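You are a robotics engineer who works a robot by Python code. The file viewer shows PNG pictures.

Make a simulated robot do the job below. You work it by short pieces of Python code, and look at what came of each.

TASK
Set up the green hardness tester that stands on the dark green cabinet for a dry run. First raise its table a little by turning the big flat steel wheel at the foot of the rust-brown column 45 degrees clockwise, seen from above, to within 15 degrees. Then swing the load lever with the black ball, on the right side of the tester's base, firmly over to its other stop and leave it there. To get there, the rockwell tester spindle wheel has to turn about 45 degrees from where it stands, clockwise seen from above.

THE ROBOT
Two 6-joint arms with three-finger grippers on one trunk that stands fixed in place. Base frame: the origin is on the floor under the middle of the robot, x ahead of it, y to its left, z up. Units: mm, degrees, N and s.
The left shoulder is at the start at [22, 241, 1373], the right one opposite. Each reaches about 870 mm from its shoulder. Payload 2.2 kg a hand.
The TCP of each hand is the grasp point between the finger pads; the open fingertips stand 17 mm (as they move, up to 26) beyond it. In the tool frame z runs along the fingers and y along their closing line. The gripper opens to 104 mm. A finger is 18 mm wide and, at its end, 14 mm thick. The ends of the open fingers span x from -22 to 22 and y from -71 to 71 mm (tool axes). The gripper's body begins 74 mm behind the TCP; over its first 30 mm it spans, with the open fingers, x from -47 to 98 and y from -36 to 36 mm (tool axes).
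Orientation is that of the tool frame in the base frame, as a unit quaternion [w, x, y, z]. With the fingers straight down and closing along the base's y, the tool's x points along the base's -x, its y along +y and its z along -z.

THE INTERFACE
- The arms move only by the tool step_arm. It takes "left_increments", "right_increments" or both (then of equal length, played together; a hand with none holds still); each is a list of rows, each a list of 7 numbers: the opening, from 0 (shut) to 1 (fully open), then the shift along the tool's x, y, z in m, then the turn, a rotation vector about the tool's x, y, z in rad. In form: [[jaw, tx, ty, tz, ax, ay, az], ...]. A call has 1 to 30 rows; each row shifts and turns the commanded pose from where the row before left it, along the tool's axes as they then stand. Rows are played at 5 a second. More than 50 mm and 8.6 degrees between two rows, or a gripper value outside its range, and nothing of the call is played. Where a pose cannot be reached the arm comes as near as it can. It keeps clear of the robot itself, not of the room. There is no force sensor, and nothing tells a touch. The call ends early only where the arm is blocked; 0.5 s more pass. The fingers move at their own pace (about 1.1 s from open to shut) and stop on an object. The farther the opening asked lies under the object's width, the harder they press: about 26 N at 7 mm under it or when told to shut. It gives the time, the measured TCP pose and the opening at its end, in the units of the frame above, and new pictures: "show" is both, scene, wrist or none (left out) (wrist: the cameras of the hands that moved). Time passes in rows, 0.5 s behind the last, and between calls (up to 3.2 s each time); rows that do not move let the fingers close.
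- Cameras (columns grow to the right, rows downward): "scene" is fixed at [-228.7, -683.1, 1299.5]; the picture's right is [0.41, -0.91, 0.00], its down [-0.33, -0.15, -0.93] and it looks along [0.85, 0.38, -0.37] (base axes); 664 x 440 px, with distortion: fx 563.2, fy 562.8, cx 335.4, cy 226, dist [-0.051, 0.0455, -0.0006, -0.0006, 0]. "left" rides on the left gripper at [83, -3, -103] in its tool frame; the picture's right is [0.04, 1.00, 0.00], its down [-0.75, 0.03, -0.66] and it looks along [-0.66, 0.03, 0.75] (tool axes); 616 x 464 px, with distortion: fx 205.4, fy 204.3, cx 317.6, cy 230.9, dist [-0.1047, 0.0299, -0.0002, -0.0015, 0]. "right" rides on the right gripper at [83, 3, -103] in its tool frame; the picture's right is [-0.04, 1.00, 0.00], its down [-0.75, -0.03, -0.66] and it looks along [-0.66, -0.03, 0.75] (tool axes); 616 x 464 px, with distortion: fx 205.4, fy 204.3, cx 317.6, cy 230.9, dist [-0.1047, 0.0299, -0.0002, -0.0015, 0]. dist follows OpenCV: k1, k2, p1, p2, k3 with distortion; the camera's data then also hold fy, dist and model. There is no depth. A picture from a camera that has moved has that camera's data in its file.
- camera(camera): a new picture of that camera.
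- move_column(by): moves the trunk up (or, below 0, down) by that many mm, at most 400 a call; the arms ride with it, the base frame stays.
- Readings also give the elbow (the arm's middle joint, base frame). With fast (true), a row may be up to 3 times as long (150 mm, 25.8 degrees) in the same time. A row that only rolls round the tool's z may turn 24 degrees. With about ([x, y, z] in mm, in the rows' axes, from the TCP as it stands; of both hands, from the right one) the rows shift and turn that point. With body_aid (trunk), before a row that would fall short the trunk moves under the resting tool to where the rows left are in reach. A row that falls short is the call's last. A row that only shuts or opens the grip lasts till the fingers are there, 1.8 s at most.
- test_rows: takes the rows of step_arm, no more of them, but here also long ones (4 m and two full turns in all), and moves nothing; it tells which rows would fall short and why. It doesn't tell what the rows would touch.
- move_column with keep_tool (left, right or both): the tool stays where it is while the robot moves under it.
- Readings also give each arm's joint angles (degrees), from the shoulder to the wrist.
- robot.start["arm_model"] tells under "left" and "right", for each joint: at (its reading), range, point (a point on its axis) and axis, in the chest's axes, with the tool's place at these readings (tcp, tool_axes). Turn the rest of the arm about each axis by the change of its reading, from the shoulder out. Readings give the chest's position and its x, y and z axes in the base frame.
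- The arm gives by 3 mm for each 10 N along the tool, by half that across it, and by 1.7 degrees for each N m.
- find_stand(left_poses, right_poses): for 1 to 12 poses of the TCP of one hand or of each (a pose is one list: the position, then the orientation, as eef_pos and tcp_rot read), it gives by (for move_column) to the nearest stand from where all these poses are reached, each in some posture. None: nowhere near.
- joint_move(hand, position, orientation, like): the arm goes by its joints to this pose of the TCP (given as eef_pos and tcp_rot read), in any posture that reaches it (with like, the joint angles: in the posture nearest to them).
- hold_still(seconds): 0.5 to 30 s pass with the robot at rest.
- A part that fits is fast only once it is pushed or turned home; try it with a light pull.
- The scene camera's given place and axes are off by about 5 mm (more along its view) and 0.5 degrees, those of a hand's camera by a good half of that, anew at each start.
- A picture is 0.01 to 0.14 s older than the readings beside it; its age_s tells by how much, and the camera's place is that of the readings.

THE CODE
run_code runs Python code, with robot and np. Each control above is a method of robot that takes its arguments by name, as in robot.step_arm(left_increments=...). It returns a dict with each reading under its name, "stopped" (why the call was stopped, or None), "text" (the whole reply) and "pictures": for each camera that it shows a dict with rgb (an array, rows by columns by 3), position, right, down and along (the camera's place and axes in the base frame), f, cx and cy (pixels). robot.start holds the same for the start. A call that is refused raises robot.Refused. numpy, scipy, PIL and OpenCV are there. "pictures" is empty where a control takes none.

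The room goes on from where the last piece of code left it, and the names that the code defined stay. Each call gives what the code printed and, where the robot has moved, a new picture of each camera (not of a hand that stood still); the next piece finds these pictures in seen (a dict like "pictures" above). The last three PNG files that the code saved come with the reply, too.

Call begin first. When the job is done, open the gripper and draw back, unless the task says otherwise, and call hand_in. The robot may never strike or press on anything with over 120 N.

Request:
begin()

```text
The code runs in /workdir/runs/start0.
time_s: 0.0
left_eef_pos: [614.9, 241.8, 1079.6]
left_tcp_rot: [0.0, 0.0, 1.0, 0.0]
left_finger_gap: 103.9
left_joint angles: [53.1, 0.0, 0.0, 61.8, 0.0, -114.4, 0.0]
left_elbow: [314.9, 239.4, 1188.6]
right_eef_pos: [366.6, -409.0, 1150.0]
right_tcp_rot: [0.0, 0.0, 1.0, 0.0]
right_finger_gap: 104.0
right_joint angles: [-23.0, 127.2, 0.0, 119.9, 111.1, -51.6, 30.5]
right_elbow: [131.1, -515.6, 1552.5]
trunk travel left (down, up): [-565.0, 177.0]
chest position: [2.9, 0.3, 1373.0]
chest axes: [[1.0, 0.0, -0.0084], [0.0, 1.0, 0.0001], [0.0084, -0.0001, 1.0]]
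at 0 s; pictures: scene, right, left
```

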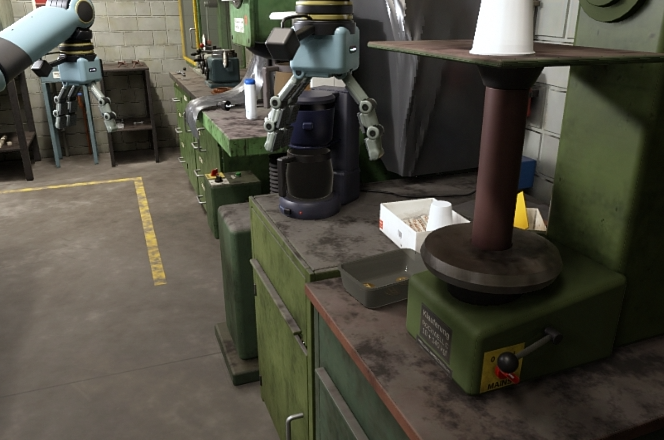

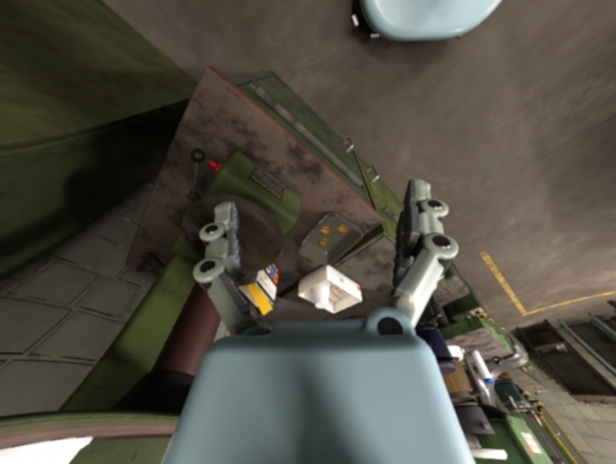

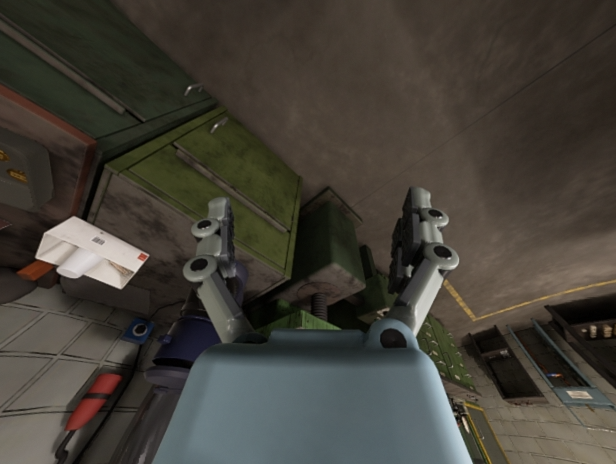

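```python
import numpy as np, cv2, json
from PIL import Image
np.set_printoptions(precision=3, suppress=True)
S=robot.start
print(S.keys())
print(S['text'] if 'text' in S else '')
print(S['arm_model'])
for k,p in S['pictures'].items():
    print(k,{a:b for a,b in p.items() if a!='rgb'})
def up(p,box,s,name):
    im=Image.fromarray(p['rgb']).crop(box); im=im.resize((im.width*s,im.height*s),Image.BICUBIC); im.save(name)
up(S['pictures']['scene'],(380,180,664,440),4,'a.png')
up(S['pictures']['right'],(140,100,400,360),4,'b.png')
```

```text
dict_keys(['stopped', 'text', 'time_s', 'left_eef_pos', 'left_tcp_rot', 'left_finger_gap', 'left_joint angles', 'left_elbow', 'right_eef_pos', 'right_tcp_rot', 'right_finger_gap', 'right_joint angles', 'right_elbow', 'trunk travel left (down, up)', 'chest position', 'chest axes', 'pictures', 'arm_model'])
time_s: 0.0
left_eef_pos: [614.9, 241.8, 1079.6]
left_tcp_rot: [0.0, 0.0, 1.0, 0.0]
left_finger_gap: 103.9
left_joint angles: [53.1, 0.0, 0.0, 61.8, 0.0, -114.4, 0.0]
left_elbow: [314.9, 239.4, 1188.6]
right_eef_pos: [366.6, -409.0, 1150.0]
right_tcp_rot: [0.0, 0.0, 1.0, 0.0]
right_finger_gap: 104.0
right_joint angles: [-23.0, 127.2, 0.0, 119.9, 111.1, -51.6, 30.5]
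right_elbow: [131.1, -515.6, 1552.5]
trunk travel left (down, up): [-565.0, 177.0]
chest position: [2.9, 0.3, 1373.0]
chest axes: [[1.0, 0.0, -0.0084], [0.0, 1.0, 0.0001], [0.0084, -0.0001, 1.0]]
{'left': {'at': [53.06, -0.02, 0.0, 61.83, -0.04, -114.44, -0.03], 'range': [[-66.0, 170.0], [-23.0, 147.0], [0.0, 0.0], [2.0, 144.0], [-164.0, 164.0], [-115.0, 115.0], [-172.0, 172.0]], 'point': [[19.4, 170.4, 0.2], [19.4, 241.3, 0.2], [101.8, 241.3, -61.6], [312.1, 241.2, -181.6], [416.9, 241.2, -166.5], [612.2, 241.2, -75.7], [612.7, 241.2, -130.7]], 'axis': [[0.0, -1.0, 0.0001], [0.6006, 0.0001, 0.7995], [0.0, 0.0, 0.0], [-0.0002, -1.0, 0.0003], [-0.9069, 0.0001, -0.4214], [0.0, -1.0, -0.0003], [-0.0084, -0.0003, 1.0]], 'slides': [False, False, False, False, False, False, False], 'tcp': [614.0, 241.2, -287.8], 'tool_axes': [[-1.0, 0.0005, -0.0084], [0.0005, 1.0, 0.0003], [0.0084, 0.0003, -1.0]]}, 'right': {'at': [-22.96, 127.2, 0.0, 119.95, 111.12, -51.57, 30.49], 'range': [[-66.0, 170.0], [-23.0, 147.0], [0.0, 0.0], [2.0, 144.0], [-164.0, 164.0], [-115.0, 115.0], [-172.0, 172.0]], 'point': [[19.4, -170.1, 0.3], [19.4, -241.0, 0.3], [43.7, -323.0, 57.6], [128.3, -514.4, 179.5], [217.5, -495.1, 125.9], [364.0, -409.4, -6.7], [364.5, -409.4, -61.7]], 'axis': [[0.0, -1.0, 0.0001], [-0.9209, 0.0, 0.3897], [0.0, 0.0, 0.0], [0.3104, 0.6047, 0.7335], [0.6803, 0.3976, -0.6157], [0.5075, -0.8617, 0.0044], [0.0086, 0.0, -1.0]], 'slides': [False, False, False, False, False, False, False], 'tcp': [365.9, -409.4, -218.9], 'tool_axes': [[-1.0, -0.0001, -0.0086], [-0.0001, 1.0, 0.0], [0.0086, 0.0, -1.0]]}}
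scene {'position': array([-228.7, -683.1, 1299.5]), 'right': array([ 0.409, -0.913,  0.   ]), 'down': array([-0.333, -0.149, -0.931]), 'along': array([ 0.85 ,  0.381, -0.365]), 'f': 563.2, 'cx': 335.4, 'cy': 226.0, 'fy': 562.8, 'dist': array([-0.051,  0.045, -0.001, -0.001,  0.   ]), 'model': 'radial', 'age_s': 0.095}
right {'position': array([ 284.5, -405.2, 1252.2]), 'right': array([ 0.041,  0.999, -0.   ]), 'down': array([ 0.754, -0.031,  0.656]), 'along': array([ 0.656, -0.027, -0.754]), 'f': 205.4, 'cx': 317.6, 'cy': 230.9, 'fy': 204.3, 'dist': array([-0.105,  0.03 , -0.   , -0.002,  0.   ]), 'model': 'radial', 'age_s': 0.043}
left {'position': array([ 532.1,  238.6, 1182.2]), 'right': array([-0.039,  0.999,  0.001]), 'down': array([0.754, 0.029, 0.656]), 'along': array([ 0.655,  0.026, -0.755]), 'f': 205.4, 'cx': 317.6, 'cy': 230.9, 'fy': 204.3, 'dist': array([-0.105,  0.03 , -0.   , -0.002,  0.   ]), 'model': 'radial', 'age_s': 0.038}
at 0 s; pictures: a.png, b.png
```

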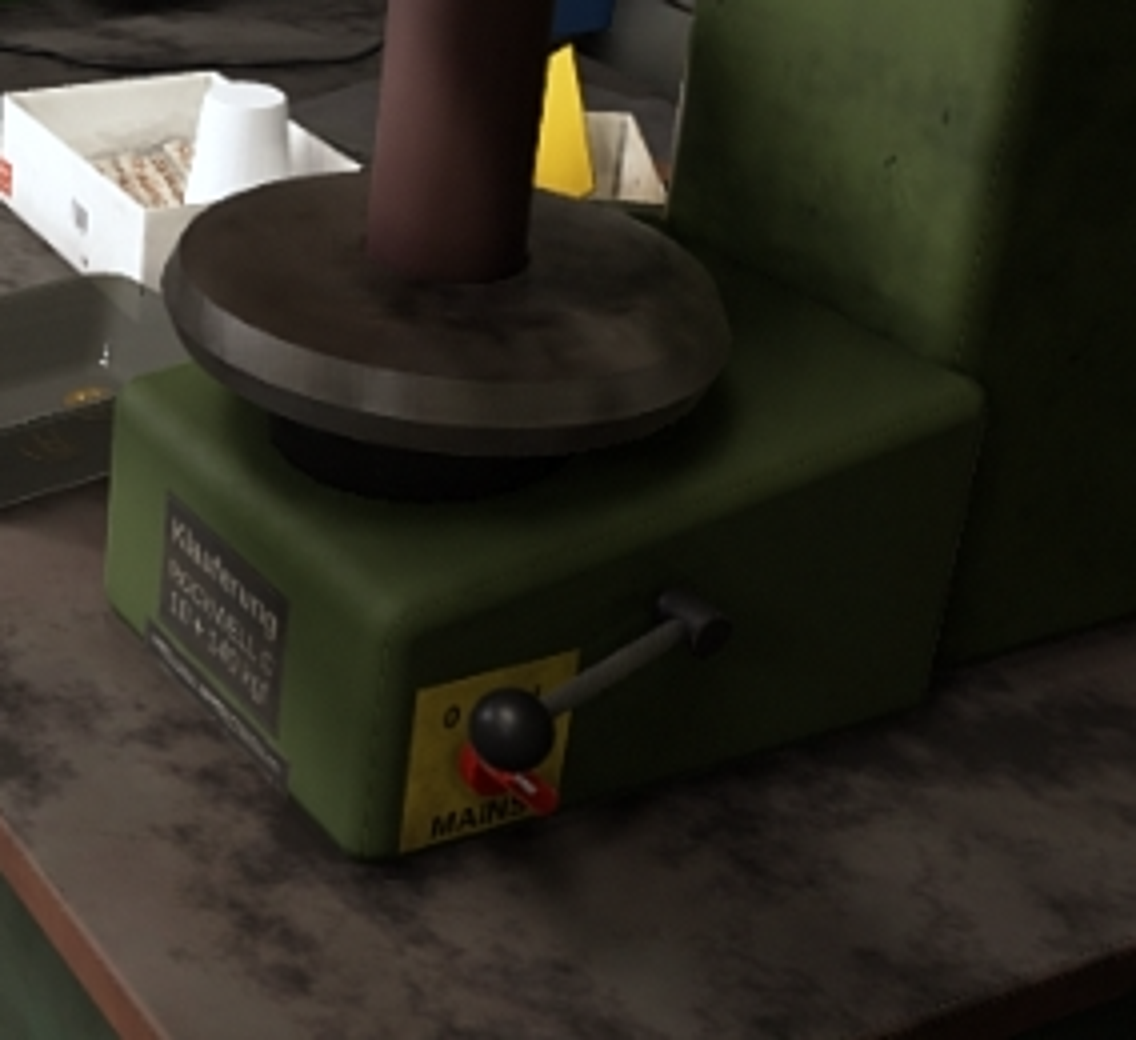

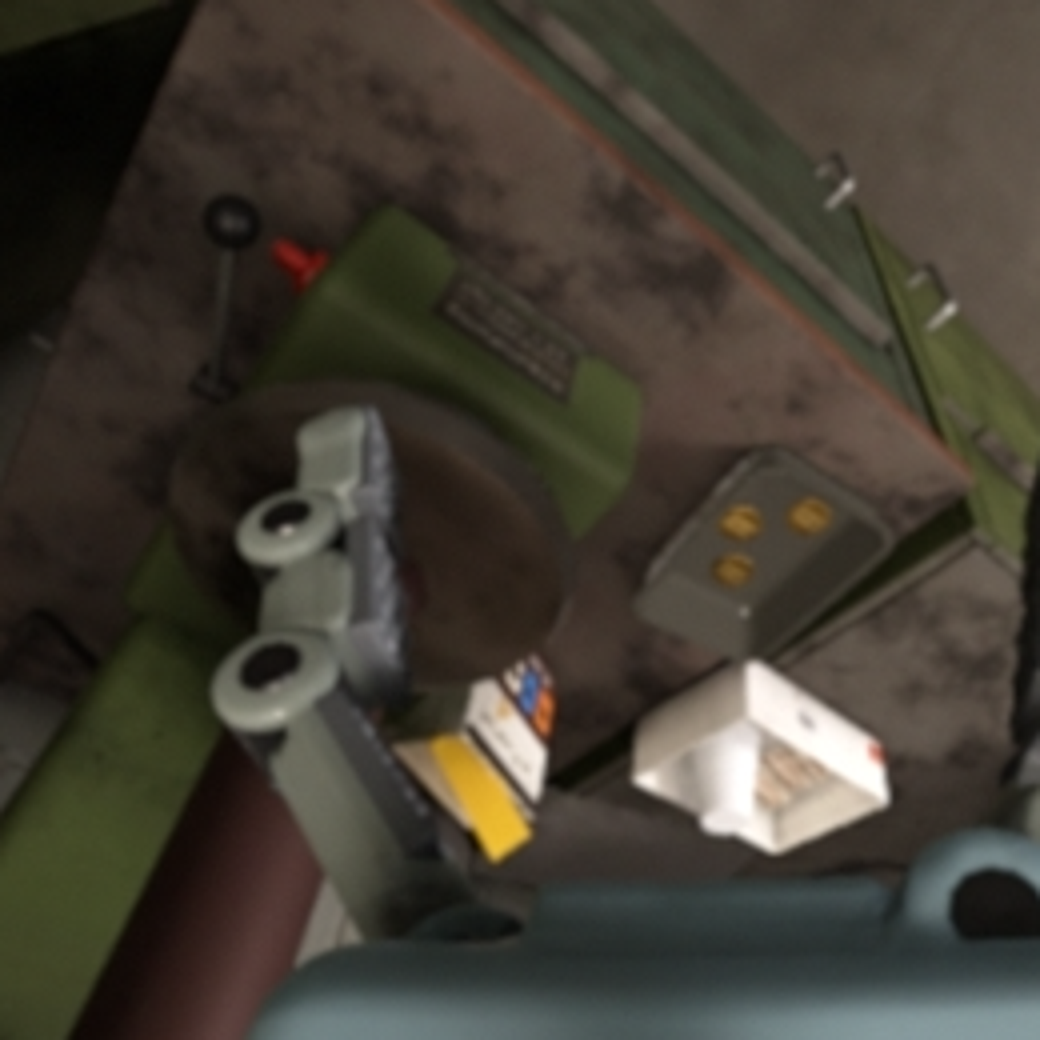

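```python
from scipy.spatial.transform import Rotation as Rot
def K(p): return np.array([[p['f'],0,p['cx']],[0,p['fy'],p['cy']],[0,0,1.]])
def Rc(p):
    M=np.array([p['right'],p['down'],p['along']],float).T
    u,_,vt=np.linalg.svd(M); return u@vt
def ray(p,uv):
    x=cv2.undistortPointsIter(np.array([[uv]],float),K(p),np.array(p['dist'],float),None,None,(3,100,1e-9))[0,0]
    d=Rc(p)@np.array([x[0],x[1],1]); return np.array(p['position'],float),d/np.linalg.norm(d)
def proj(p,X):
    X=np.atleast_2d(np.array(X,float)); Y=(X-p['position'])@Rc(p)
    return cv2.projectPoints(Y,np.zeros(3),np.zeros(3),K(p),np.array(p['dist'],float))[0][:,0]
def tri(*obs):
    A=np.zeros((3,3));b=np.zeros(3);rs=[ray(p,uv) for p,uv in obs]
    for o,d in rs:
        M=np.eye(3)-np.outer(d,d);A+=M;b+=M@o
    X=np.linalg.solve(A,b)
    return X,[round(float(np.linalg.norm(np.cross(X-o,d))),1) for o,d in rs]
def onz(p,uv,z):
    o,d=ray(p,uv); return o+d*(z-o[2])/d[2]
s0=S['pictures']['scene'];r0=S['pictures']['right'];l0=S['pictures']['left']
fa=lambda x,y:(380+x/4-.375,180+y/4-.375)
fb=lambda x,y:(140+x/4-.375,100+y/4-.375)
for n,a,b in [('ball',(511,729),(232,221)),('pivot end',(710,632),(197,384)),('pivot root',(668,604),(232,393)),('switch',(548,800),(277,245)),('base corner bottom',(360,856),(392,207)),('plate TR',(290,598),(438,314)),('plate TL',(168,492),(570,400)),('baseL bottom',(105,598),(640,385))]:
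    print(n,tri((s0,fa(*a)),(r0,fb(*b))))
print('cab corner',tri((s0,(306,286)),(r0,fb(970,485))))
```

```text
ball (array([ 410.125, -637.744,  876.645]), [0.2, 0.2])
pivot end (array([ 495.917, -692.95 ,  877.516]), [1.0, 1.0])
pivot root (array([ 503.715, -676.795,  878.657]), [1.1, 1.1])
switch (array([ 442.144, -649.061,  829.373]), [2.2, 2.2])
base corner bottom (array([ 436.378, -591.806,  793.935]), [0.1, 0.1])
plate TR (array([ 467.406, -552.614,  871.34 ]), [0.7, 0.7])
plate TL (array([ 521.01 , -492.265,  873.292]), [0.6, 0.6])
baseL bottom (array([ 556.903, -461.163,  798.622]), [1.3, 1.3])
cab corner (array([ 660.841, -225.744,  779.902]), [4.7, 4.7])
at 0 s; pictures: none, as the robot has not moved
```

```python
from scipy.optimize import least_squares
rimS=[fa(*q) for q in [(162,285),(200,352),(300,405),(400,425),(500,433),(600,422),(680,390),(730,335)]]
rimR=[fb(*q) for q in [(170,490),(200,425),(250,392),(330,380),(400,385),(480,420),(540,480),(575,560),(565,620)]]
topS=[fa(*q) for q in [(178,262),(210,310),(300,355),(400,375),(500,385),(600,380),(230,195),(300,176),(360,171),(600,200),(680,245)]]
def res(x):
    r=[]
    for q in rimS: r.append(np.linalg.norm(onz(s0,q,x[2])[:2]-x[:2])-x[3])
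    for q in rimR: r.append(np.linalg.norm(onz(r0,q,x[2])[:2]-x[:2])-x[3])
    for q in topS: r.append(np.linalg.norm(onz(s0,q,x[4])[:2]-x[:2])-x[5])
    return r
o=least_squares(res,[570,-590,940,100,950,90]);print(o.x,np.array(o.fun))
C=o.x[:2]
for uv in [(368,43),(470,63),(664,57),(492,90),(492,66)]:
    print(uv,ray(s0,uv))
up(s0,(340,0,664,200),4,'a.png')
up(r0,(0,260,308,464),4,'b.png')
```

```text
[ 551.996 -581.88   955.878  100.052  972.046   98.201] [ 1.16   1.592  3.936  1.142  0.308 -2.452 -4.567  2.61   1.765 -1.072
 -1.265 -1.614  1.268  1.082 -2.535 -2.31   0.952 -1.605  1.047  2.189
 -0.909 -0.509 -0.057 -1.518 -0.717 -0.961  4.327 -1.288]
(368, 43) (array([-228.7, -683.1, 1299.5]), array([ 0.932,  0.357, -0.058]))
(470, 63) (array([-228.7, -683.1, 1299.5]), array([ 0.978,  0.191, -0.088]))
(664, 57) (array([-228.7, -683.1, 1299.5]), array([ 0.993, -0.095, -0.068]))
(492, 90) (array([-228.7, -683.1, 1299.5]), array([ 0.98 ,  0.151, -0.13 ]))
(492, 66) (array([-228.7, -683.1, 1299.5]), array([ 0.984,  0.156, -0.092]))
at 0 s; pictures: a.png, b.png
```

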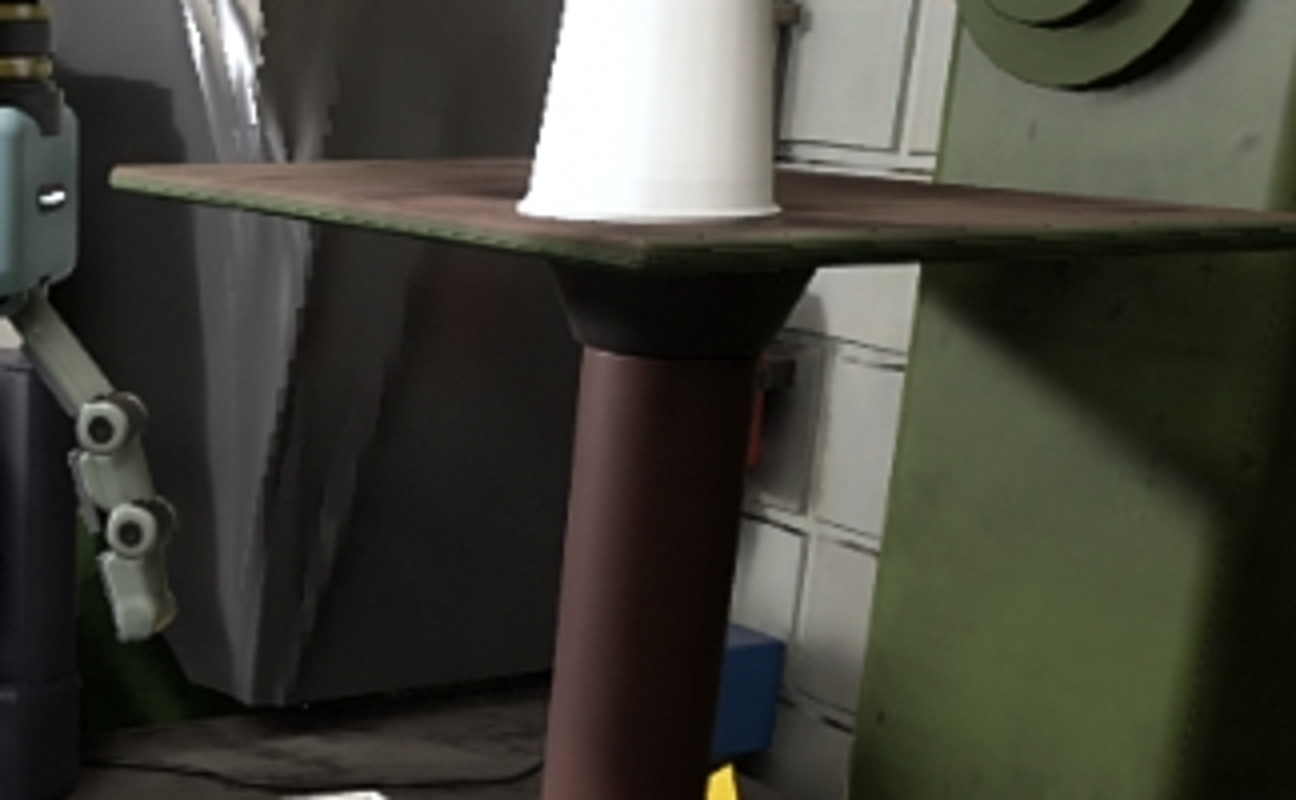

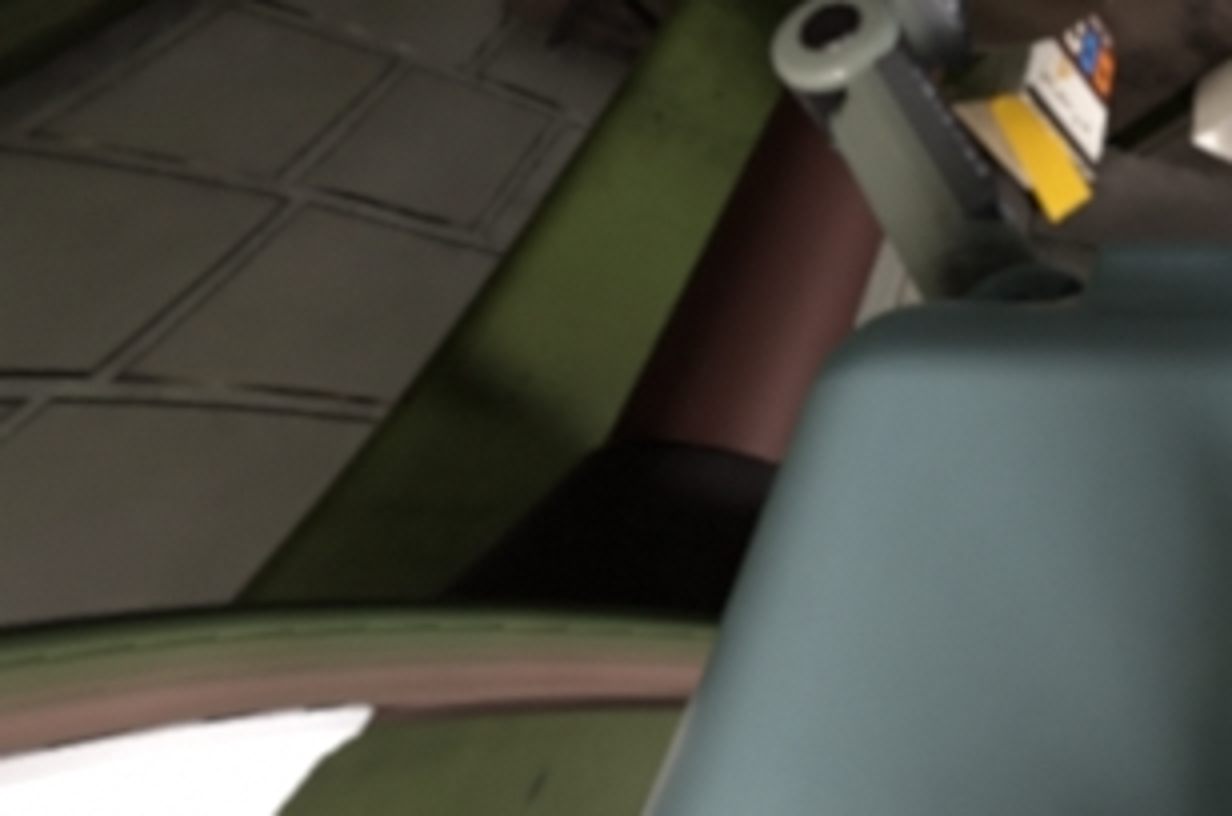

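```python
AM=S['arm_model']['right']
last=S
def q2R(q): return Rot.from_quat([q[1],q[2],q[3],q[0]]).as_matrix()
def R2q(R):
    q=Rot.from_matrix(R).as_quat(); return [float(q[3]),float(q[0]),float(q[1]),float(q[2])]
def pose(r=None):
    r=r or last; return np.array(r['right_eef_pos'],float),q2R(r['right_tcp_rot'])
def fk(j,chest=None,axes=None):
    chest=np.array(last['chest position'] if chest is None else chest,float); A=np.array(last['chest axes'] if axes is None else axes).T
    R=np.eye(3);t=np.zeros(3);pts=[]
    for i in range(7):
        p=np.array(AM['point'][i]);a=np.array(AM['axis'][i]);pts.append(R@p+t)
        if np.linalg.norm(a)<.5: continue
        Ri=Rot.from_rotvec(a/np.linalg.norm(a)*np.radians(j[i]-AM['at'][i])).as_matrix()
        t=t+R@(p-Ri@p);R=R@Ri
    return chest+A@(R@np.array(AM['tcp'])+t),A@R@np.array(AM['tool_axes']).T,np.array([chest+A@p for p in pts])
idx=[0,1,3,4,5,6]
lo=np.array([AM['range'][i][0] for i in idx]);hi=np.array([AM['range'][i][1] for i in idx])
def ik(P,R,dz=0,seed=None,n=30):
    ch=np.array(last['chest position'])+[0,0,dz];sols=[];rng=np.random.default_rng(0)
    def f(x):
        j=np.zeros(7);j[idx]=x;p,r,_=fk(j,ch)
        return np.r_[p-P,200*Rot.from_matrix(r.T@R).as_rotvec()]
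    seeds=[np.clip(np.array(seed)[idx],lo+.01,hi-.01)] if seed is not None else [rng.uniform(lo,hi) for _ in range(n)]
    for x0 in seeds:
        o=least_squares(f,x0,bounds=(lo,hi),max_nfev=60)
        if o.cost<1 or seed is not None:
            j=np.zeros(7);j[idx]=o.x
            if not any(np.abs(j-s[0]).max()<2 for s in sols): sols.append((j,round(o.cost,2),fk(j,ch)[2][3]))
    return sols
def rows_to(P0,R0,wps,step=25,ang=6):
    rows=[]
    for P1,R1,jaw in wps:
        P1=np.array(P1,float);rv=Rot.from_matrix(R0.T@R1).as_rotvec()
        n=max(1,int(np.ceil(max(np.linalg.norm(P1-P0)/step,np.degrees(np.linalg.norm(rv))/ang))))
        Rk=R0.copy()
        for k in range(n):
            rows.append([float(jaw)]+list(map(float,Rk.T@(P1-P0)/n/1000))+list(map(float,rv/n)))
            Rk=Rk@Rot.from_rotvec(rv/n).as_matrix()
        P0,R0=P1,R1
    return rows
def brief(r):
    print('t',r['time_s'],'stopped',r['stopped'],'pos',r['right_eef_pos'],'q',r['right_tcp_rot'],'gap',r['right_finger_gap'],'j',r['right_joint angles'],'elbow',r['right_elbow'])
def play(rows,show='none'):
    global last
    for i in range(0,len(rows),30):
        last=robot.step_arm(right_increments=rows[i:i+30],show=show) if show!='none' else robot.step_arm(right_increments=rows[i:i+30])
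        brief(last)
        if last['stopped']: print(last['text']);break
    return last
def Rw(th,up=1,pitch=0):
    t=np.radians(th);z=-np.array([np.cos(t),np.sin(t),0]);y=np.array([0,0,up],float)
    x=np.cross(y,z);R=np.array([x,y,z]).T
    ax=np.cross([0,0,1.],z)
    return Rot.from_rotvec(ax*np.radians(pitch)).as_matrix()@R
def Pw(th,r,z): t=np.radians(th);return np.array([C[0]+r*np.cos(t),C[1]+r*np.sin(t),z])
print(fk(S['right_joint angles'])[0])
for dz in (0,-200):
  for upv in (1,-1):
    for th,r in ((160,200),(160,88),(115,88),(115,180)):
        print(dz,upv,th,r,[(np.round(a).tolist(),np.round(c).tolist()) for a,b,c in ik(Pw(th,r,956),Rw(th,upv),dz,n=12)])
```

```text
[ 367.018 -409.445 1150.839]
0 1 160 200 [([-33.0, 37.0, 0.0, 97.0, 79.0, 37.0, 52.0], [-104.0, -445.0, 1126.0]), ([-33.0, 37.0, 0.0, 97.0, -101.0, -37.0, -128.0], [-104.0, -445.0, 1126.0])]
0 1 160 88 [([-13.0, 35.0, 0.0, 81.0, 73.0, 25.0, 56.0], [-15.0, -435.0, 1091.0]), ([-13.0, 35.0, 0.0, 81.0, -107.0, -25.0, -124.0], [-15.0, -435.0, 1091.0])]
0 1 115 88 [([12.0, 8.0, 0.0, 67.0, 92.0, 62.0, 13.0], [121.0, -289.0, 1046.0])]
0 1 115 180 [([5.0, -2.0, 0.0, 77.0, 84.0, 66.0, 9.0], [78.0, -230.0, 1033.0])]
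0 -1 160 200 [([-33.0, 37.0, 0.0, 97.0, 79.0, 37.0, -128.0], [-104.0, -445.0, 1126.0]), ([-33.0, 37.0, 0.0, 97.0, -101.0, -37.0, 52.0], [-104.0, -445.0, 1126.0])]
0 -1 160 88 [([-13.0, 35.0, 0.0, 81.0, 73.0, 25.0, -124.0], [-15.0, -435.0, 1091.0]), ([-13.0, 35.0, 0.0, 81.0, -107.0, -25.0, 56.0], [-15.0, -435.0, 1091.0])]
0 -1 115 88 [([12.0, 8.0, 0.0, 67.0, 92.0, 62.0, -167.0], [121.0, -289.0, 1046.0]), ([12.0, 8.0, 0.0, 67.0, -88.0, -62.0, 12.0], [121.0, -289.0, 1046.0])]
0 -1 115 180 [([5.0, -2.0, 0.0, 77.0, 84.0, 66.0, -171.0], [78.0, -230.0, 1033.0]), ([5.0, -2.0, 0.0, 77.0, -96.0, -66.0, 9.0], [77.0, -230.0, 1033.0])]
-200 1 160 200 []
-200 1 160 88 [([-41.0, 90.0, 0.0, 115.0, 134.0, 60.0, 44.0], [45.0, -584.0, 1153.0]), ([-41.0, 90.0, 0.0, 115.0, -46.0, -60.0, -136.0], [45.0, -584.0, 1153.0])]
-200 1 115 88 [([13.0, 13.0, 0.0, 102.0, 113.0, 70.0, -26.0], [124.0, -318.0, 853.0]), ([13.0, 13.0, 0.0, 102.0, -67.0, -70.0, 154.0], [124.0, -318.0, 853.0])]
-200 1 115 180 [([7.0, -3.0, 0.0, 111.0, 99.0, 67.0, -30.0], [92.0, -222.0, 836.0]), ([7.0, -3.0, 0.0, 111.0, -81.0, -67.0, 150.0], [92.0, -222.0, 836.0])]
-200 -1 160 200 []
-200 -1 160 88 [([-41.0, 90.0, 0.0, 115.0, 134.0, 60.0, -136.0], [45.0, -584.0, 1153.0]), ([-41.0, 90.0, 0.0, 115.0, -46.0, -60.0, 44.0], [45.0, -584.0, 1153.0])]
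-200 -1 115 88 [([13.0, 13.0, 0.0, 102.0, 113.0, 70.0, 154.0], [124.0, -318.0, 853.0]), ([13.0, 13.0, 0.0, 102.0, -67.0, -70.0, -26.0], [124.0, -318.0, 853.0])]
-200 -1 115 180 [([7.0, -3.0, 0.0, 111.0, 99.0, 67.0, 150.0], [91.0, -222.0, 836.0]), ([7.0, -3.0, 0.0, 111.0, -81.0, -67.0, -30.0], [91.0, -222.0, 836.0])]
at 0 s; pictures: none, as the robot has not moved
```

```python
for uv in [(195,82),(150,42),(100,0),(100,125),(0,150),(185,105),(0,215)]:
    print(uv,onz(r0,uv,0),onz(r0,uv,795),ray(r0,uv)[1])
for uv in [(208,67),(170,145),(130,270),(382,222),(300,145)]:
    print('cab',uv,onz(r0,uv,795))
for uv in [(362,30),(420,42),(480,20)]:
    print('rob',uv,onz(r0,uv,200))
P1=Pw(150,260,1040);R1=Rw(150,1,20)
sol=ik(P1,R1,n=12);print(P1,[(np.round(a).tolist(),np.round(c).tolist()) for a,b,c in sol])
j0=np.array(last['right_joint angles'])
j1=[s[0] for s in sol if s[0][4]>0][0]
for t in np.linspace(0,1,11):
    p,R,pts=fk(j0+(j1-j0)*t);print(round(t,1),p.round(),R[:,2].round(2),pts[5].round(),pts[3].round())
im=np.clip((r0['rgb']/255.)**0.6*255,0,255).astype(np.uint8);Image.fromarray(im).resize((1232,928),Image.BICUBIC).save('a.png')
```

```text
(195, 82) [  320.628 -1040.678     0.   ] [ 297.691 -637.224  795.   ] [ 0.026 -0.452 -0.891]
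(150, 42) [  156.971 -1187.439     0.   ] [ 237.937 -690.809  795.   ] [-0.086 -0.528 -0.845]
(100, 0) [   44.347 -1307.419     0.   ] [ 196.816 -734.616  795.   ] [-0.154 -0.578 -0.802]
(100, 125) [  485.37  -1701.582     0.   ] [ 357.841 -878.532  795.   ] [ 0.111 -0.715 -0.69 ]
(0, 150) [  619.744 -2402.041     0.   ] [  406.903 -1134.281   795.   ] [ 0.141 -0.839 -0.526]
(185, 105) [  420.716 -1139.977     0.   ] [ 334.235 -673.48   795.   ] [ 0.093 -0.504 -0.859]
(0, 215) [ 1101.351 -2981.81     -0.   ] [  582.747 -1345.965   795.   ] [ 0.274 -0.865 -0.42 ]
cab (208, 67) [ 276.889 -603.894  795.   ]
cab (170, 145) [ 409.825 -743.9    795.   ]
cab (130, 270) [  854.614 -1155.198   795.   ]
cab (382, 222) [ 655.454 -234.94   795.   ]
cab (300, 145) [ 429.959 -449.569  795.   ]
rob (362, 30) [ 181.558 -229.372  200.   ]
rob (420, 42) [221.153   4.321 200.   ]
rob (480, 20) [169.107 212.688 200.   ]
[ 326.829 -451.88  1040.   ] [([-45.0, 51.0, 0.0, 134.0, 141.0, 62.0, 2.0], [-109.0, -508.0, 1200.0])]
0.0 [ 367. -409. 1151.] [-0. -0. -1.] [ 367. -409. 1363.] [ 133. -514. 1551.]
0.1 [ 375. -365. 1123.] [ 0.11  0.25 -0.96] [ 352. -418. 1327.] [ 123. -539. 1513.]
0.2 [ 385. -328. 1110.] [ 0.24  0.45 -0.86] [ 334. -423. 1292.] [ 109. -559. 1472.]
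0.3 [ 399. -303. 1108.] [ 0.4   0.58 -0.71] [ 314. -425. 1259.] [  91. -573. 1432.]
0.4 [ 412. -292. 1112.] [ 0.57  0.61 -0.55] [ 292. -422. 1229.] [  70. -582. 1391.]
0.5 [ 424. -298. 1116.] [ 0.73  0.56 -0.4 ] [ 270. -417. 1201.] [  45. -584. 1352.]
0.6 [ 429. -318. 1116.] [ 0.86  0.42 -0.28] [ 246. -408. 1176.] [  17. -580. 1314.]
0.7 [ 424. -349. 1109.] [ 0.95  0.22 -0.22] [ 222. -397. 1155.] [ -13. -571. 1280.]
0.8 [ 406. -386. 1093.] [ 0.98 -0.01 -0.21] [ 199. -384. 1138.] [ -45. -555. 1249.]
0.9 [ 374. -422. 1069.] [ 0.93 -0.25 -0.25] [ 176. -368. 1123.] [ -77. -534. 1222.]
1.0 [ 327. -452. 1040.] [ 0.81 -0.47 -0.34] [ 154. -352. 1113.] [-109. -508. 1200.]
at 0 s; pictures: a.png
```

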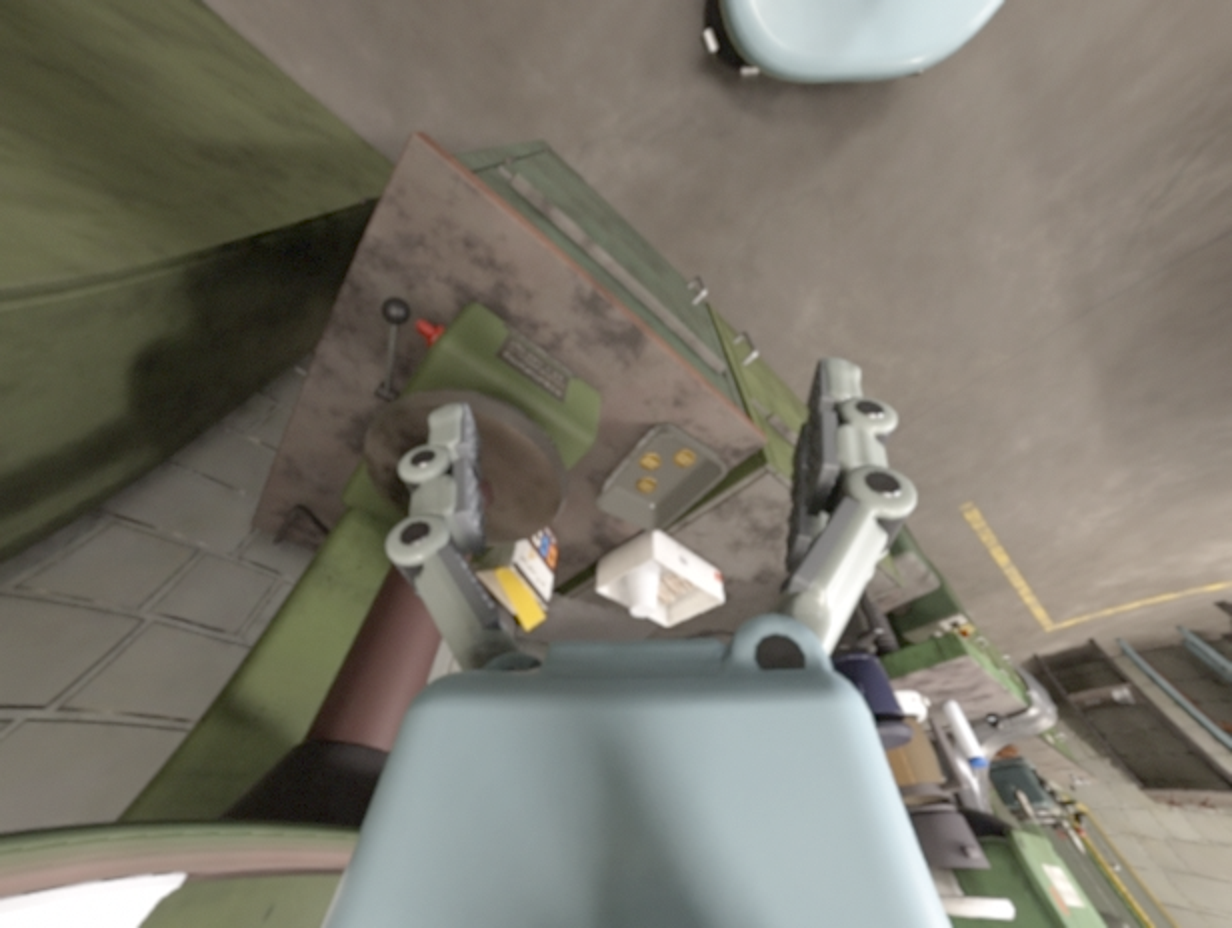

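```python
P,R=pose()
play(rows_to(P,R,[(P+[-40,35,-20],R,1)]))
P1=Pw(145,230,985);R1=Rw(145,1,0)
sol=ik(P1,R1,n=12);print(P1,[(np.round(a).tolist(),np.round(c).tolist()) for a,b,c in sol])
j0=np.array(last['right_joint angles'])
j1=[s[0] for s in sol if s[0][4]>0][0]
for t in np.linspace(0,1,11):
    p,R,pts=fk(j0+(j1-j0)*t);print(round(t,1),p.round(),R[:,2].round(2),pts[5].round(),pts[3].round(),(p+R@[83,0,-103]).round())
```

```text
t 1.1 stopped None pos [327.6, -377.2, 1130.9] q [0.0, 0.0, 1.0, 0.0] gap 104.0 j [-22.3, 124.0, 0.0, 130.1, 100.6, -51.1, 43.4] elbow [121.4, -527.6, 1540.7]
[ 363.591 -449.957  985.   ] [([-30.0, 19.0, 0.0, 109.0, 94.0, 43.0, 17.0], [-114.0, -353.0, 1077.0]), ([-30.0, 19.0, 0.0, 109.0, -86.0, -43.0, -163.0], [-114.0, -353.0, 1077.0])]
0.0 [ 327. -376. 1132.] [ 0. -0. -1.] [ 327. -375. 1344.] [ 125. -525. 1538.] [ 244. -375. 1234.]
0.1 [ 355. -347. 1114.] [ 0.15  0.24 -0.96] [ 324. -398. 1317.] [ 105. -555. 1487.] [ 258. -366. 1201.]
0.2 [ 384. -326. 1106.] [ 0.31  0.43 -0.85] [ 317. -418. 1286.] [  82. -575. 1431.] [ 273. -354. 1172.]
0.3 [ 411. -317. 1105.] [ 0.49  0.54 -0.68] [ 307. -432. 1250.] [  56. -583. 1374.] [ 289. -343. 1148.]
0.4 [ 435. -320. 1107.] [ 0.66  0.57 -0.49] [ 295. -441. 1211.] [  29. -581. 1317.] [ 305. -334. 1126.]
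0.5 [ 452. -336. 1106.] [ 0.81  0.5  -0.3 ] [ 280. -442. 1170.] [   1. -566. 1262.] [ 320. -328. 1107.]
0.6 [ 459. -361. 1099.] [ 0.93  0.35 -0.14] [ 262. -436. 1129.] [ -26. -541. 1212.] [ 332. -325. 1087.]
0.7 [ 454. -390. 1084.] [ 0.99  0.15 -0.02] [ 244. -421. 1088.] [ -53. -506. 1166.] [ 340. -326. 1066.]
0.8 [ 436. -419. 1058.] [ 0.99 -0.1   0.04] [ 225. -398. 1049.] [ -77. -462. 1128.] [ 342. -327. 1042.]
0.9 [ 406. -440. 1025.] [ 0.94 -0.35  0.05] [ 207. -367. 1015.] [ -97. -410. 1098.] [ 338. -327. 1015.]
1.0 [ 364. -450.  985.] [ 0.82 -0.57 -0.  ] [ 190. -328.  985.] [-114. -353. 1077.] [ 327. -323.  985.]
at 1 s; pictures: scene, right
```

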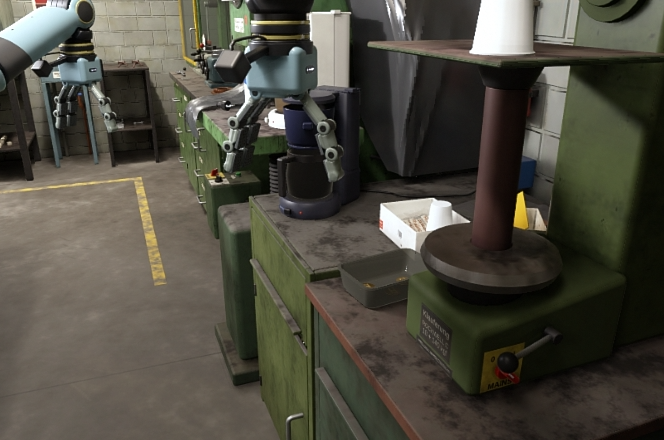

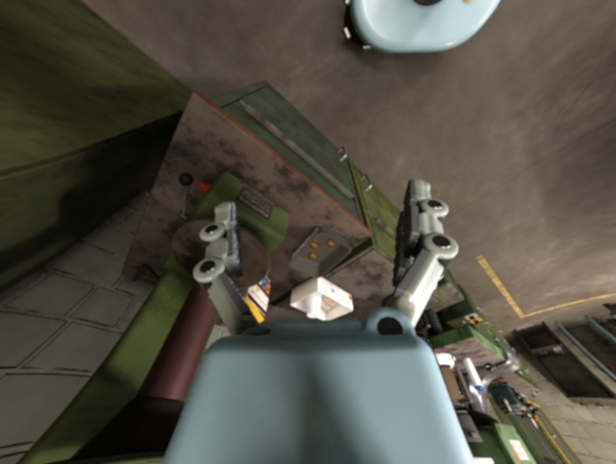

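```python
r1=seen['right'];s1=seen['scene']
last=robot.joint_move(hand='right',position=list(map(float,P1)),orientation=R2q(R1),like=list(map(float,j1)));brief(last);print(last['chest position'])
def cam(n='right'): return robot.camera(camera=n)['pictures'][n]
def view(p,box=None,s=2,name='a.png',g=0.65,rot=0):
    im=np.clip((p['rgb']/255.)**g*255,0,255).astype(np.uint8);im=Image.fromarray(im)
    if box: im=im.crop(box)
    im=im.resize((im.width*s,im.height*s),Image.BICUBIC)
    if rot: im=im.rotate(rot,expand=True)
    im.save(name)
r2=cam();view(r2)
```

```text
t 4.9 stopped None pos [364.4, -450.5, 984.8] q [0.626, 0.629, 0.326, 0.327] gap 104.0 j [-29.6, 19.1, 0.0, 109.5, 94.3, 42.6, 17.0] elbow [-115.4, -356.6, 1079.9]
[2.8, 0.4, 1373.4]
at 5 s; pictures: scene, right, a.png
```

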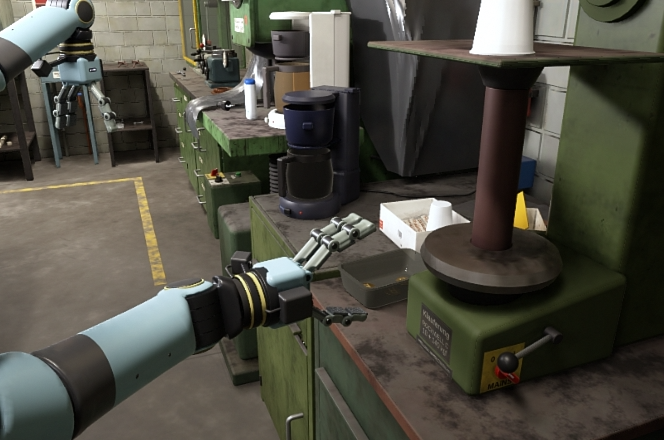

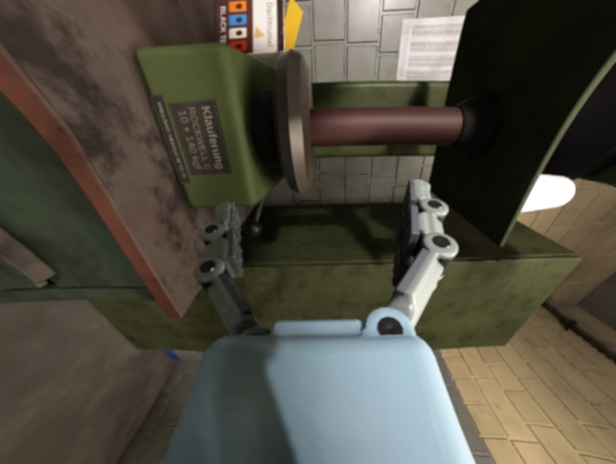

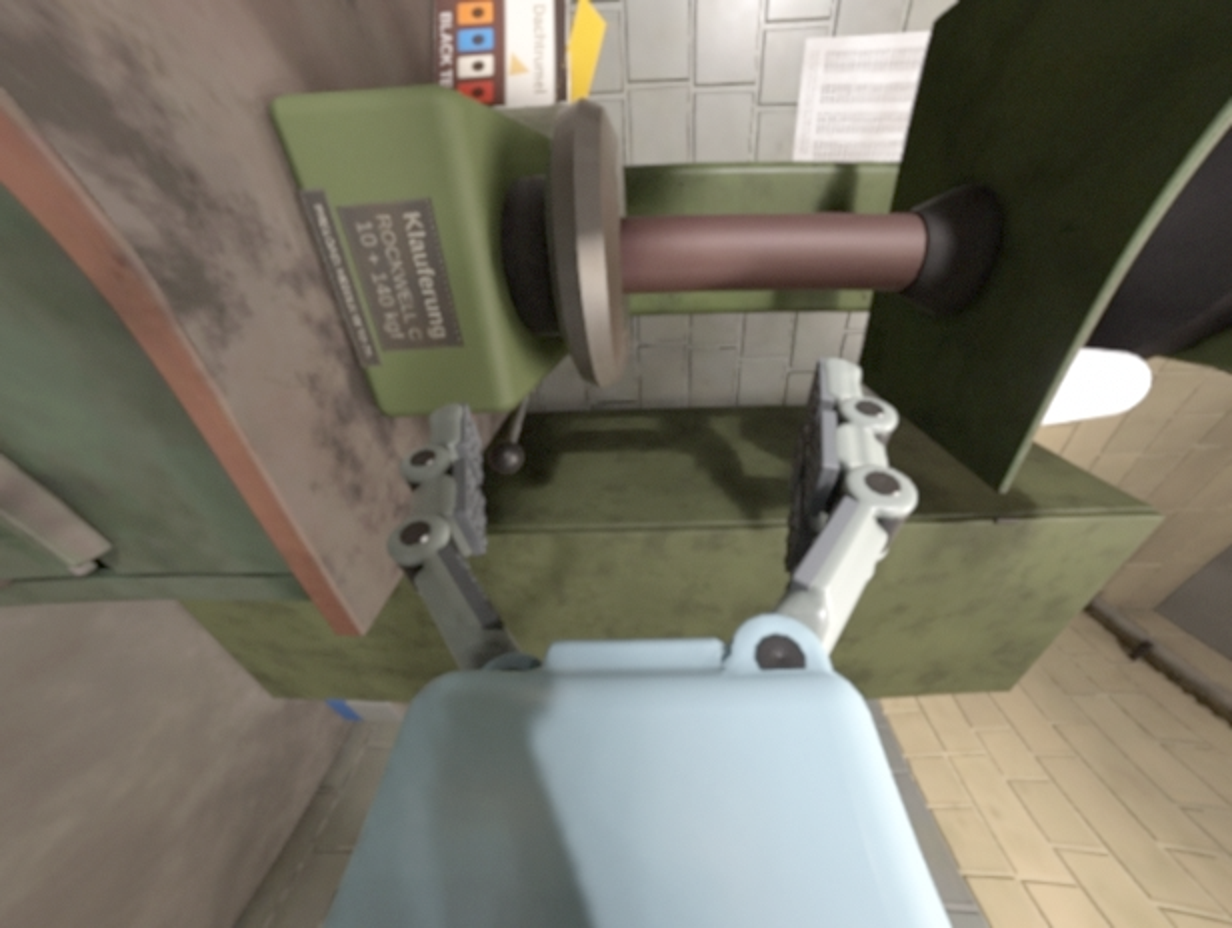

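```python
P,R=pose()
play(rows_to(P,R,[(Pw(150,170,952),Rw(150),0.6)],step=15))
r3=cam();view(r3,(200,20,420,260),5,rot=90)
print(r3['position'])
```

```text
t 6.5 stopped None pos [404.1, -497.0, 952.4] q [0.615, 0.61, 0.353, 0.354] gap 61.9 j [-22.7, 25.8, 0.0, 95.3, 88.1, 36.9, 32.1] elbow [-69.4, -388.8, 1077.8]
[ 356.1 -372.3  954.3]
at 6 s; pictures: scene, right, a.png
```

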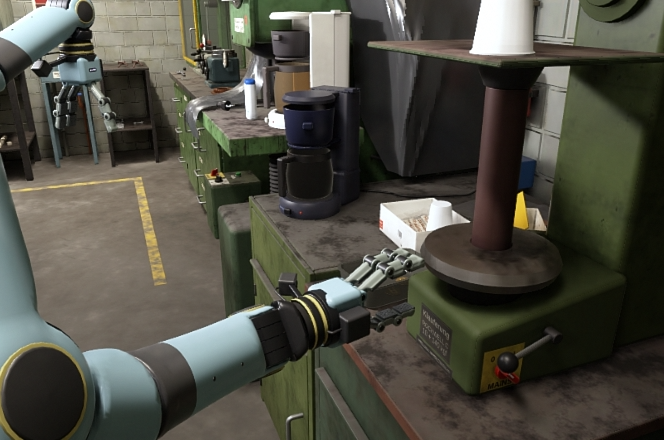

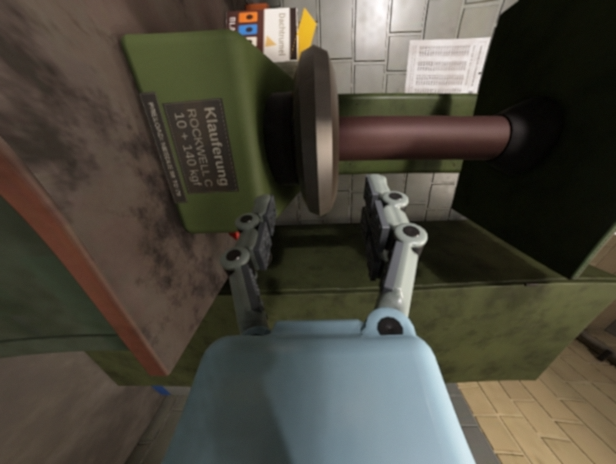

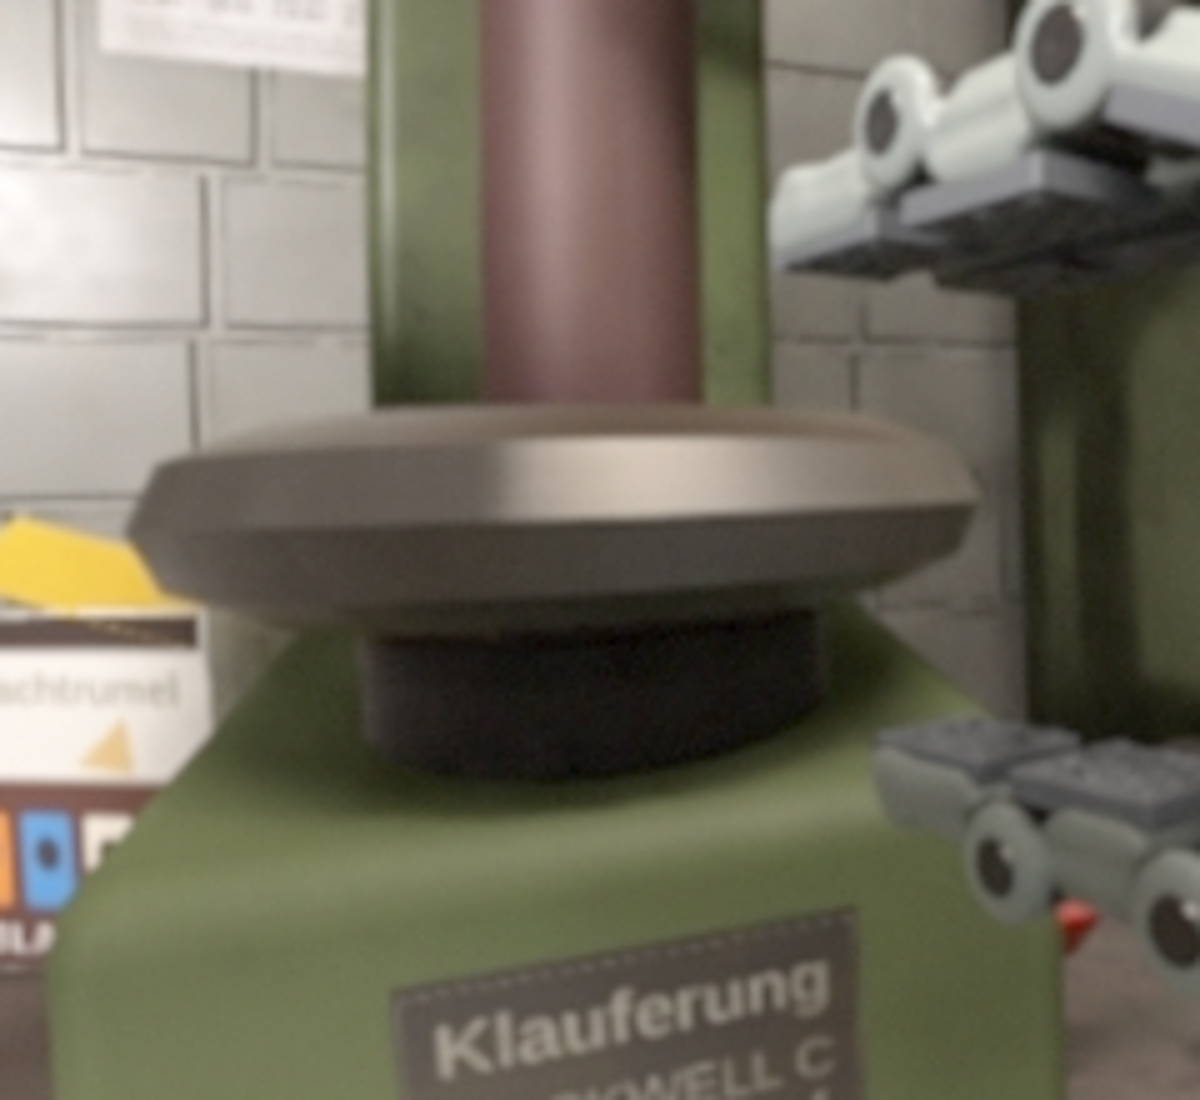

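```python
f3=lambda X,Y:(200+(1100-Y)/5-.5,20+X/5-.5)
f2=lambda X,Y:(X/2-.5,Y/2-.5)
def side(p,uv,c):
    o,d=ray(p,uv);n=d[:2]/np.linalg.norm(d[:2]);v=c-o[:2];return abs(n[0]*v[1]-n[1]*v[0])
col=[(r3,f3(482,200)),(r3,f3(697,200)),(r3,f3(483,380)),(r3,f3(702,380)),(r2,f2(650,217)),(r2,f2(650,292)),(r2,f2(880,213)),(r2,f2(880,290)),
 (s0,fa(370,200)),(s0,fa(533,200)),(s0,(340+582/4-.4,370/4-.4)),(s0,(340+754/4-.4,370/4-.4))]
wh=[(r3,f3(127,532)),(r3,f3(981,495)),(r2,f2(585,99)),(r2,f2(598,386)),(s0,fa(161,285)),(s0,fa(732,335))]
def res(x): return [side(p,uv,x[:2])-x[2] for p,uv in col]+[side(p,uv,x[:2])-x[3] for p,uv in wh]
o=least_squares(res,[552,-582,30,100]);print(o.x,np.array(o.fun))
C=o.x[:2].copy();RW=o.x[3]
def oncyl(p,uv,r):
    o,d=ray(p,uv);a=d[:2]@d[:2];v=o[:2]-C;b=v@d[:2];c=v@v-r*r;t=(-b-np.sqrt(max(b*b-a*c,0)))/a;return o+t*d
for n,uv,r in [('rim',(580,520),RW),('top edge',(580,436),RW-6),('bot edge',(580,599),RW-6),('hub top',(590,635),56),('hub bot',(590,777),56),('col bot',(590,402),28)]:
    print(n,oncyl(r3,f3(*uv),r))
for n,uv in [('topedge L',(160,462)),('topedge R',(955,445)),('botedge L',(162,592)),('botedge R',(955,553)),('hub L',(360,700)),('hub R',(826,660)),('cone top L',(330,410)),('cone topR',(820,408)),('cone botL',(290,632)),('cone botR',(850,592))]:
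    r=side(r3,f3(*uv),C);print(n,round(r,1),oncyl(r3,f3(*uv),r))
print('plate TR',tri((s0,fa(290,598)),(r0,fb(438,314)),(r3,f3(858,905)),(r2,f2(463,344))))
print('plate TL',tri((s0,fa(168,492)),(r0,fb(570,400)),(r3,f3(392,990)),(r2,f2(430,198))))
print('ball',tri((s0,fa(511,729)),(r0,fb(232,221)),(r2,f2(507,458))))
```

```text
[ 554.948 -581.829   27.384   99.914] [-0.888 -0.507 -0.337 -0.299 -0.26  -0.958  0.553  0.094  1.049  1.253
  0.812 -0.512 -1.383  0.309 -1.326 -1.895  2.325  1.97 ]
rim [ 488.598 -507.126  951.648]
top edge [ 492.428 -511.749  966.281]
bot edge [ 493.24  -511.033  937.717]
hub top [ 518.714 -539.132  926.783]
hub bot [ 519.947 -538.114  896.683]
col bot [ 536.716 -560.578  978.301]
topedge L 92.6 [ 598.134 -499.934  966.423]
topedge R 93.8 [ 469.649 -620.805  966.546]
botedge L 93.3 [ 598.245 -499.235  939.358]
botedge R 92.8 [ 470.677 -620.7    937.914]
hub L 57.2 [ 587.813 -535.033  910.257]
hub R 57.1 [ 506.558 -612.18   909.769]
cone top L 60.6 [ 589.159 -531.858  978.324]
cone topR 58.0 [ 505.681 -612.508  978.   ]
cone botL 70.4 [ 592.673 -522.352  927.953]
cone botR 64.3 [ 499.615 -614.602  928.059]
plate TR (array([ 466.819, -552.82 ,  870.139]), [1.8, 0.8, 2.1, 1.3])
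plate TL (array([ 523.535, -491.749,  870.909]), [1.2, 1.4, 0.1, 1.0])
ball (array([ 412.014, -638.073,  873.981]), [1.4, 1.6, 1.5])
at 6 s; pictures: none, as the robot has not moved
```

```python
def avg(n,k=4):
    ps=[cam(n) for _ in range(k)];p=dict(ps[-1]);p['rgb']=np.mean([q['rgb'].astype(float) for q in ps],0);return p
sref=avg('scene')
ZW=952
P,R=pose()
wps=[(Pw(160,165,ZW),Rw(160),0.55),(Pw(160,100,ZW),Rw(160),0.55)]+[(Pw(t,100,ZW),Rw(t),0.55) for t in range(155,109,-5)]+[(Pw(110,170,ZW),Rw(110),0.55)]
print(robot.test_rows(right_increments=rows_to(P,R,wps,step=40))['text'])
play(rows_to(P,R,[(Pw(160,165,ZW),Rw(160),0.55),(Pw(160,135,ZW),Rw(160),0.55)],step=12,ang=3))
r4=cam();view(r4,(150,20,450,320),4,rot=90)
view(r3,(130,80,250,220),7,'b.png',rot=90)
```

```text
every row is in reach
t 8.4 stopped None pos [429.7, -534.3, 952.3] q [0.579, 0.581, 0.406, 0.403] gap 57.1 j [-20.9, 35.0, 0.0, 88.0, 76.9, 29.3, 52.3] elbow [-54.0, -438.5, 1100.8]
at 8 s; pictures: scene, right, a.png, b.png
```

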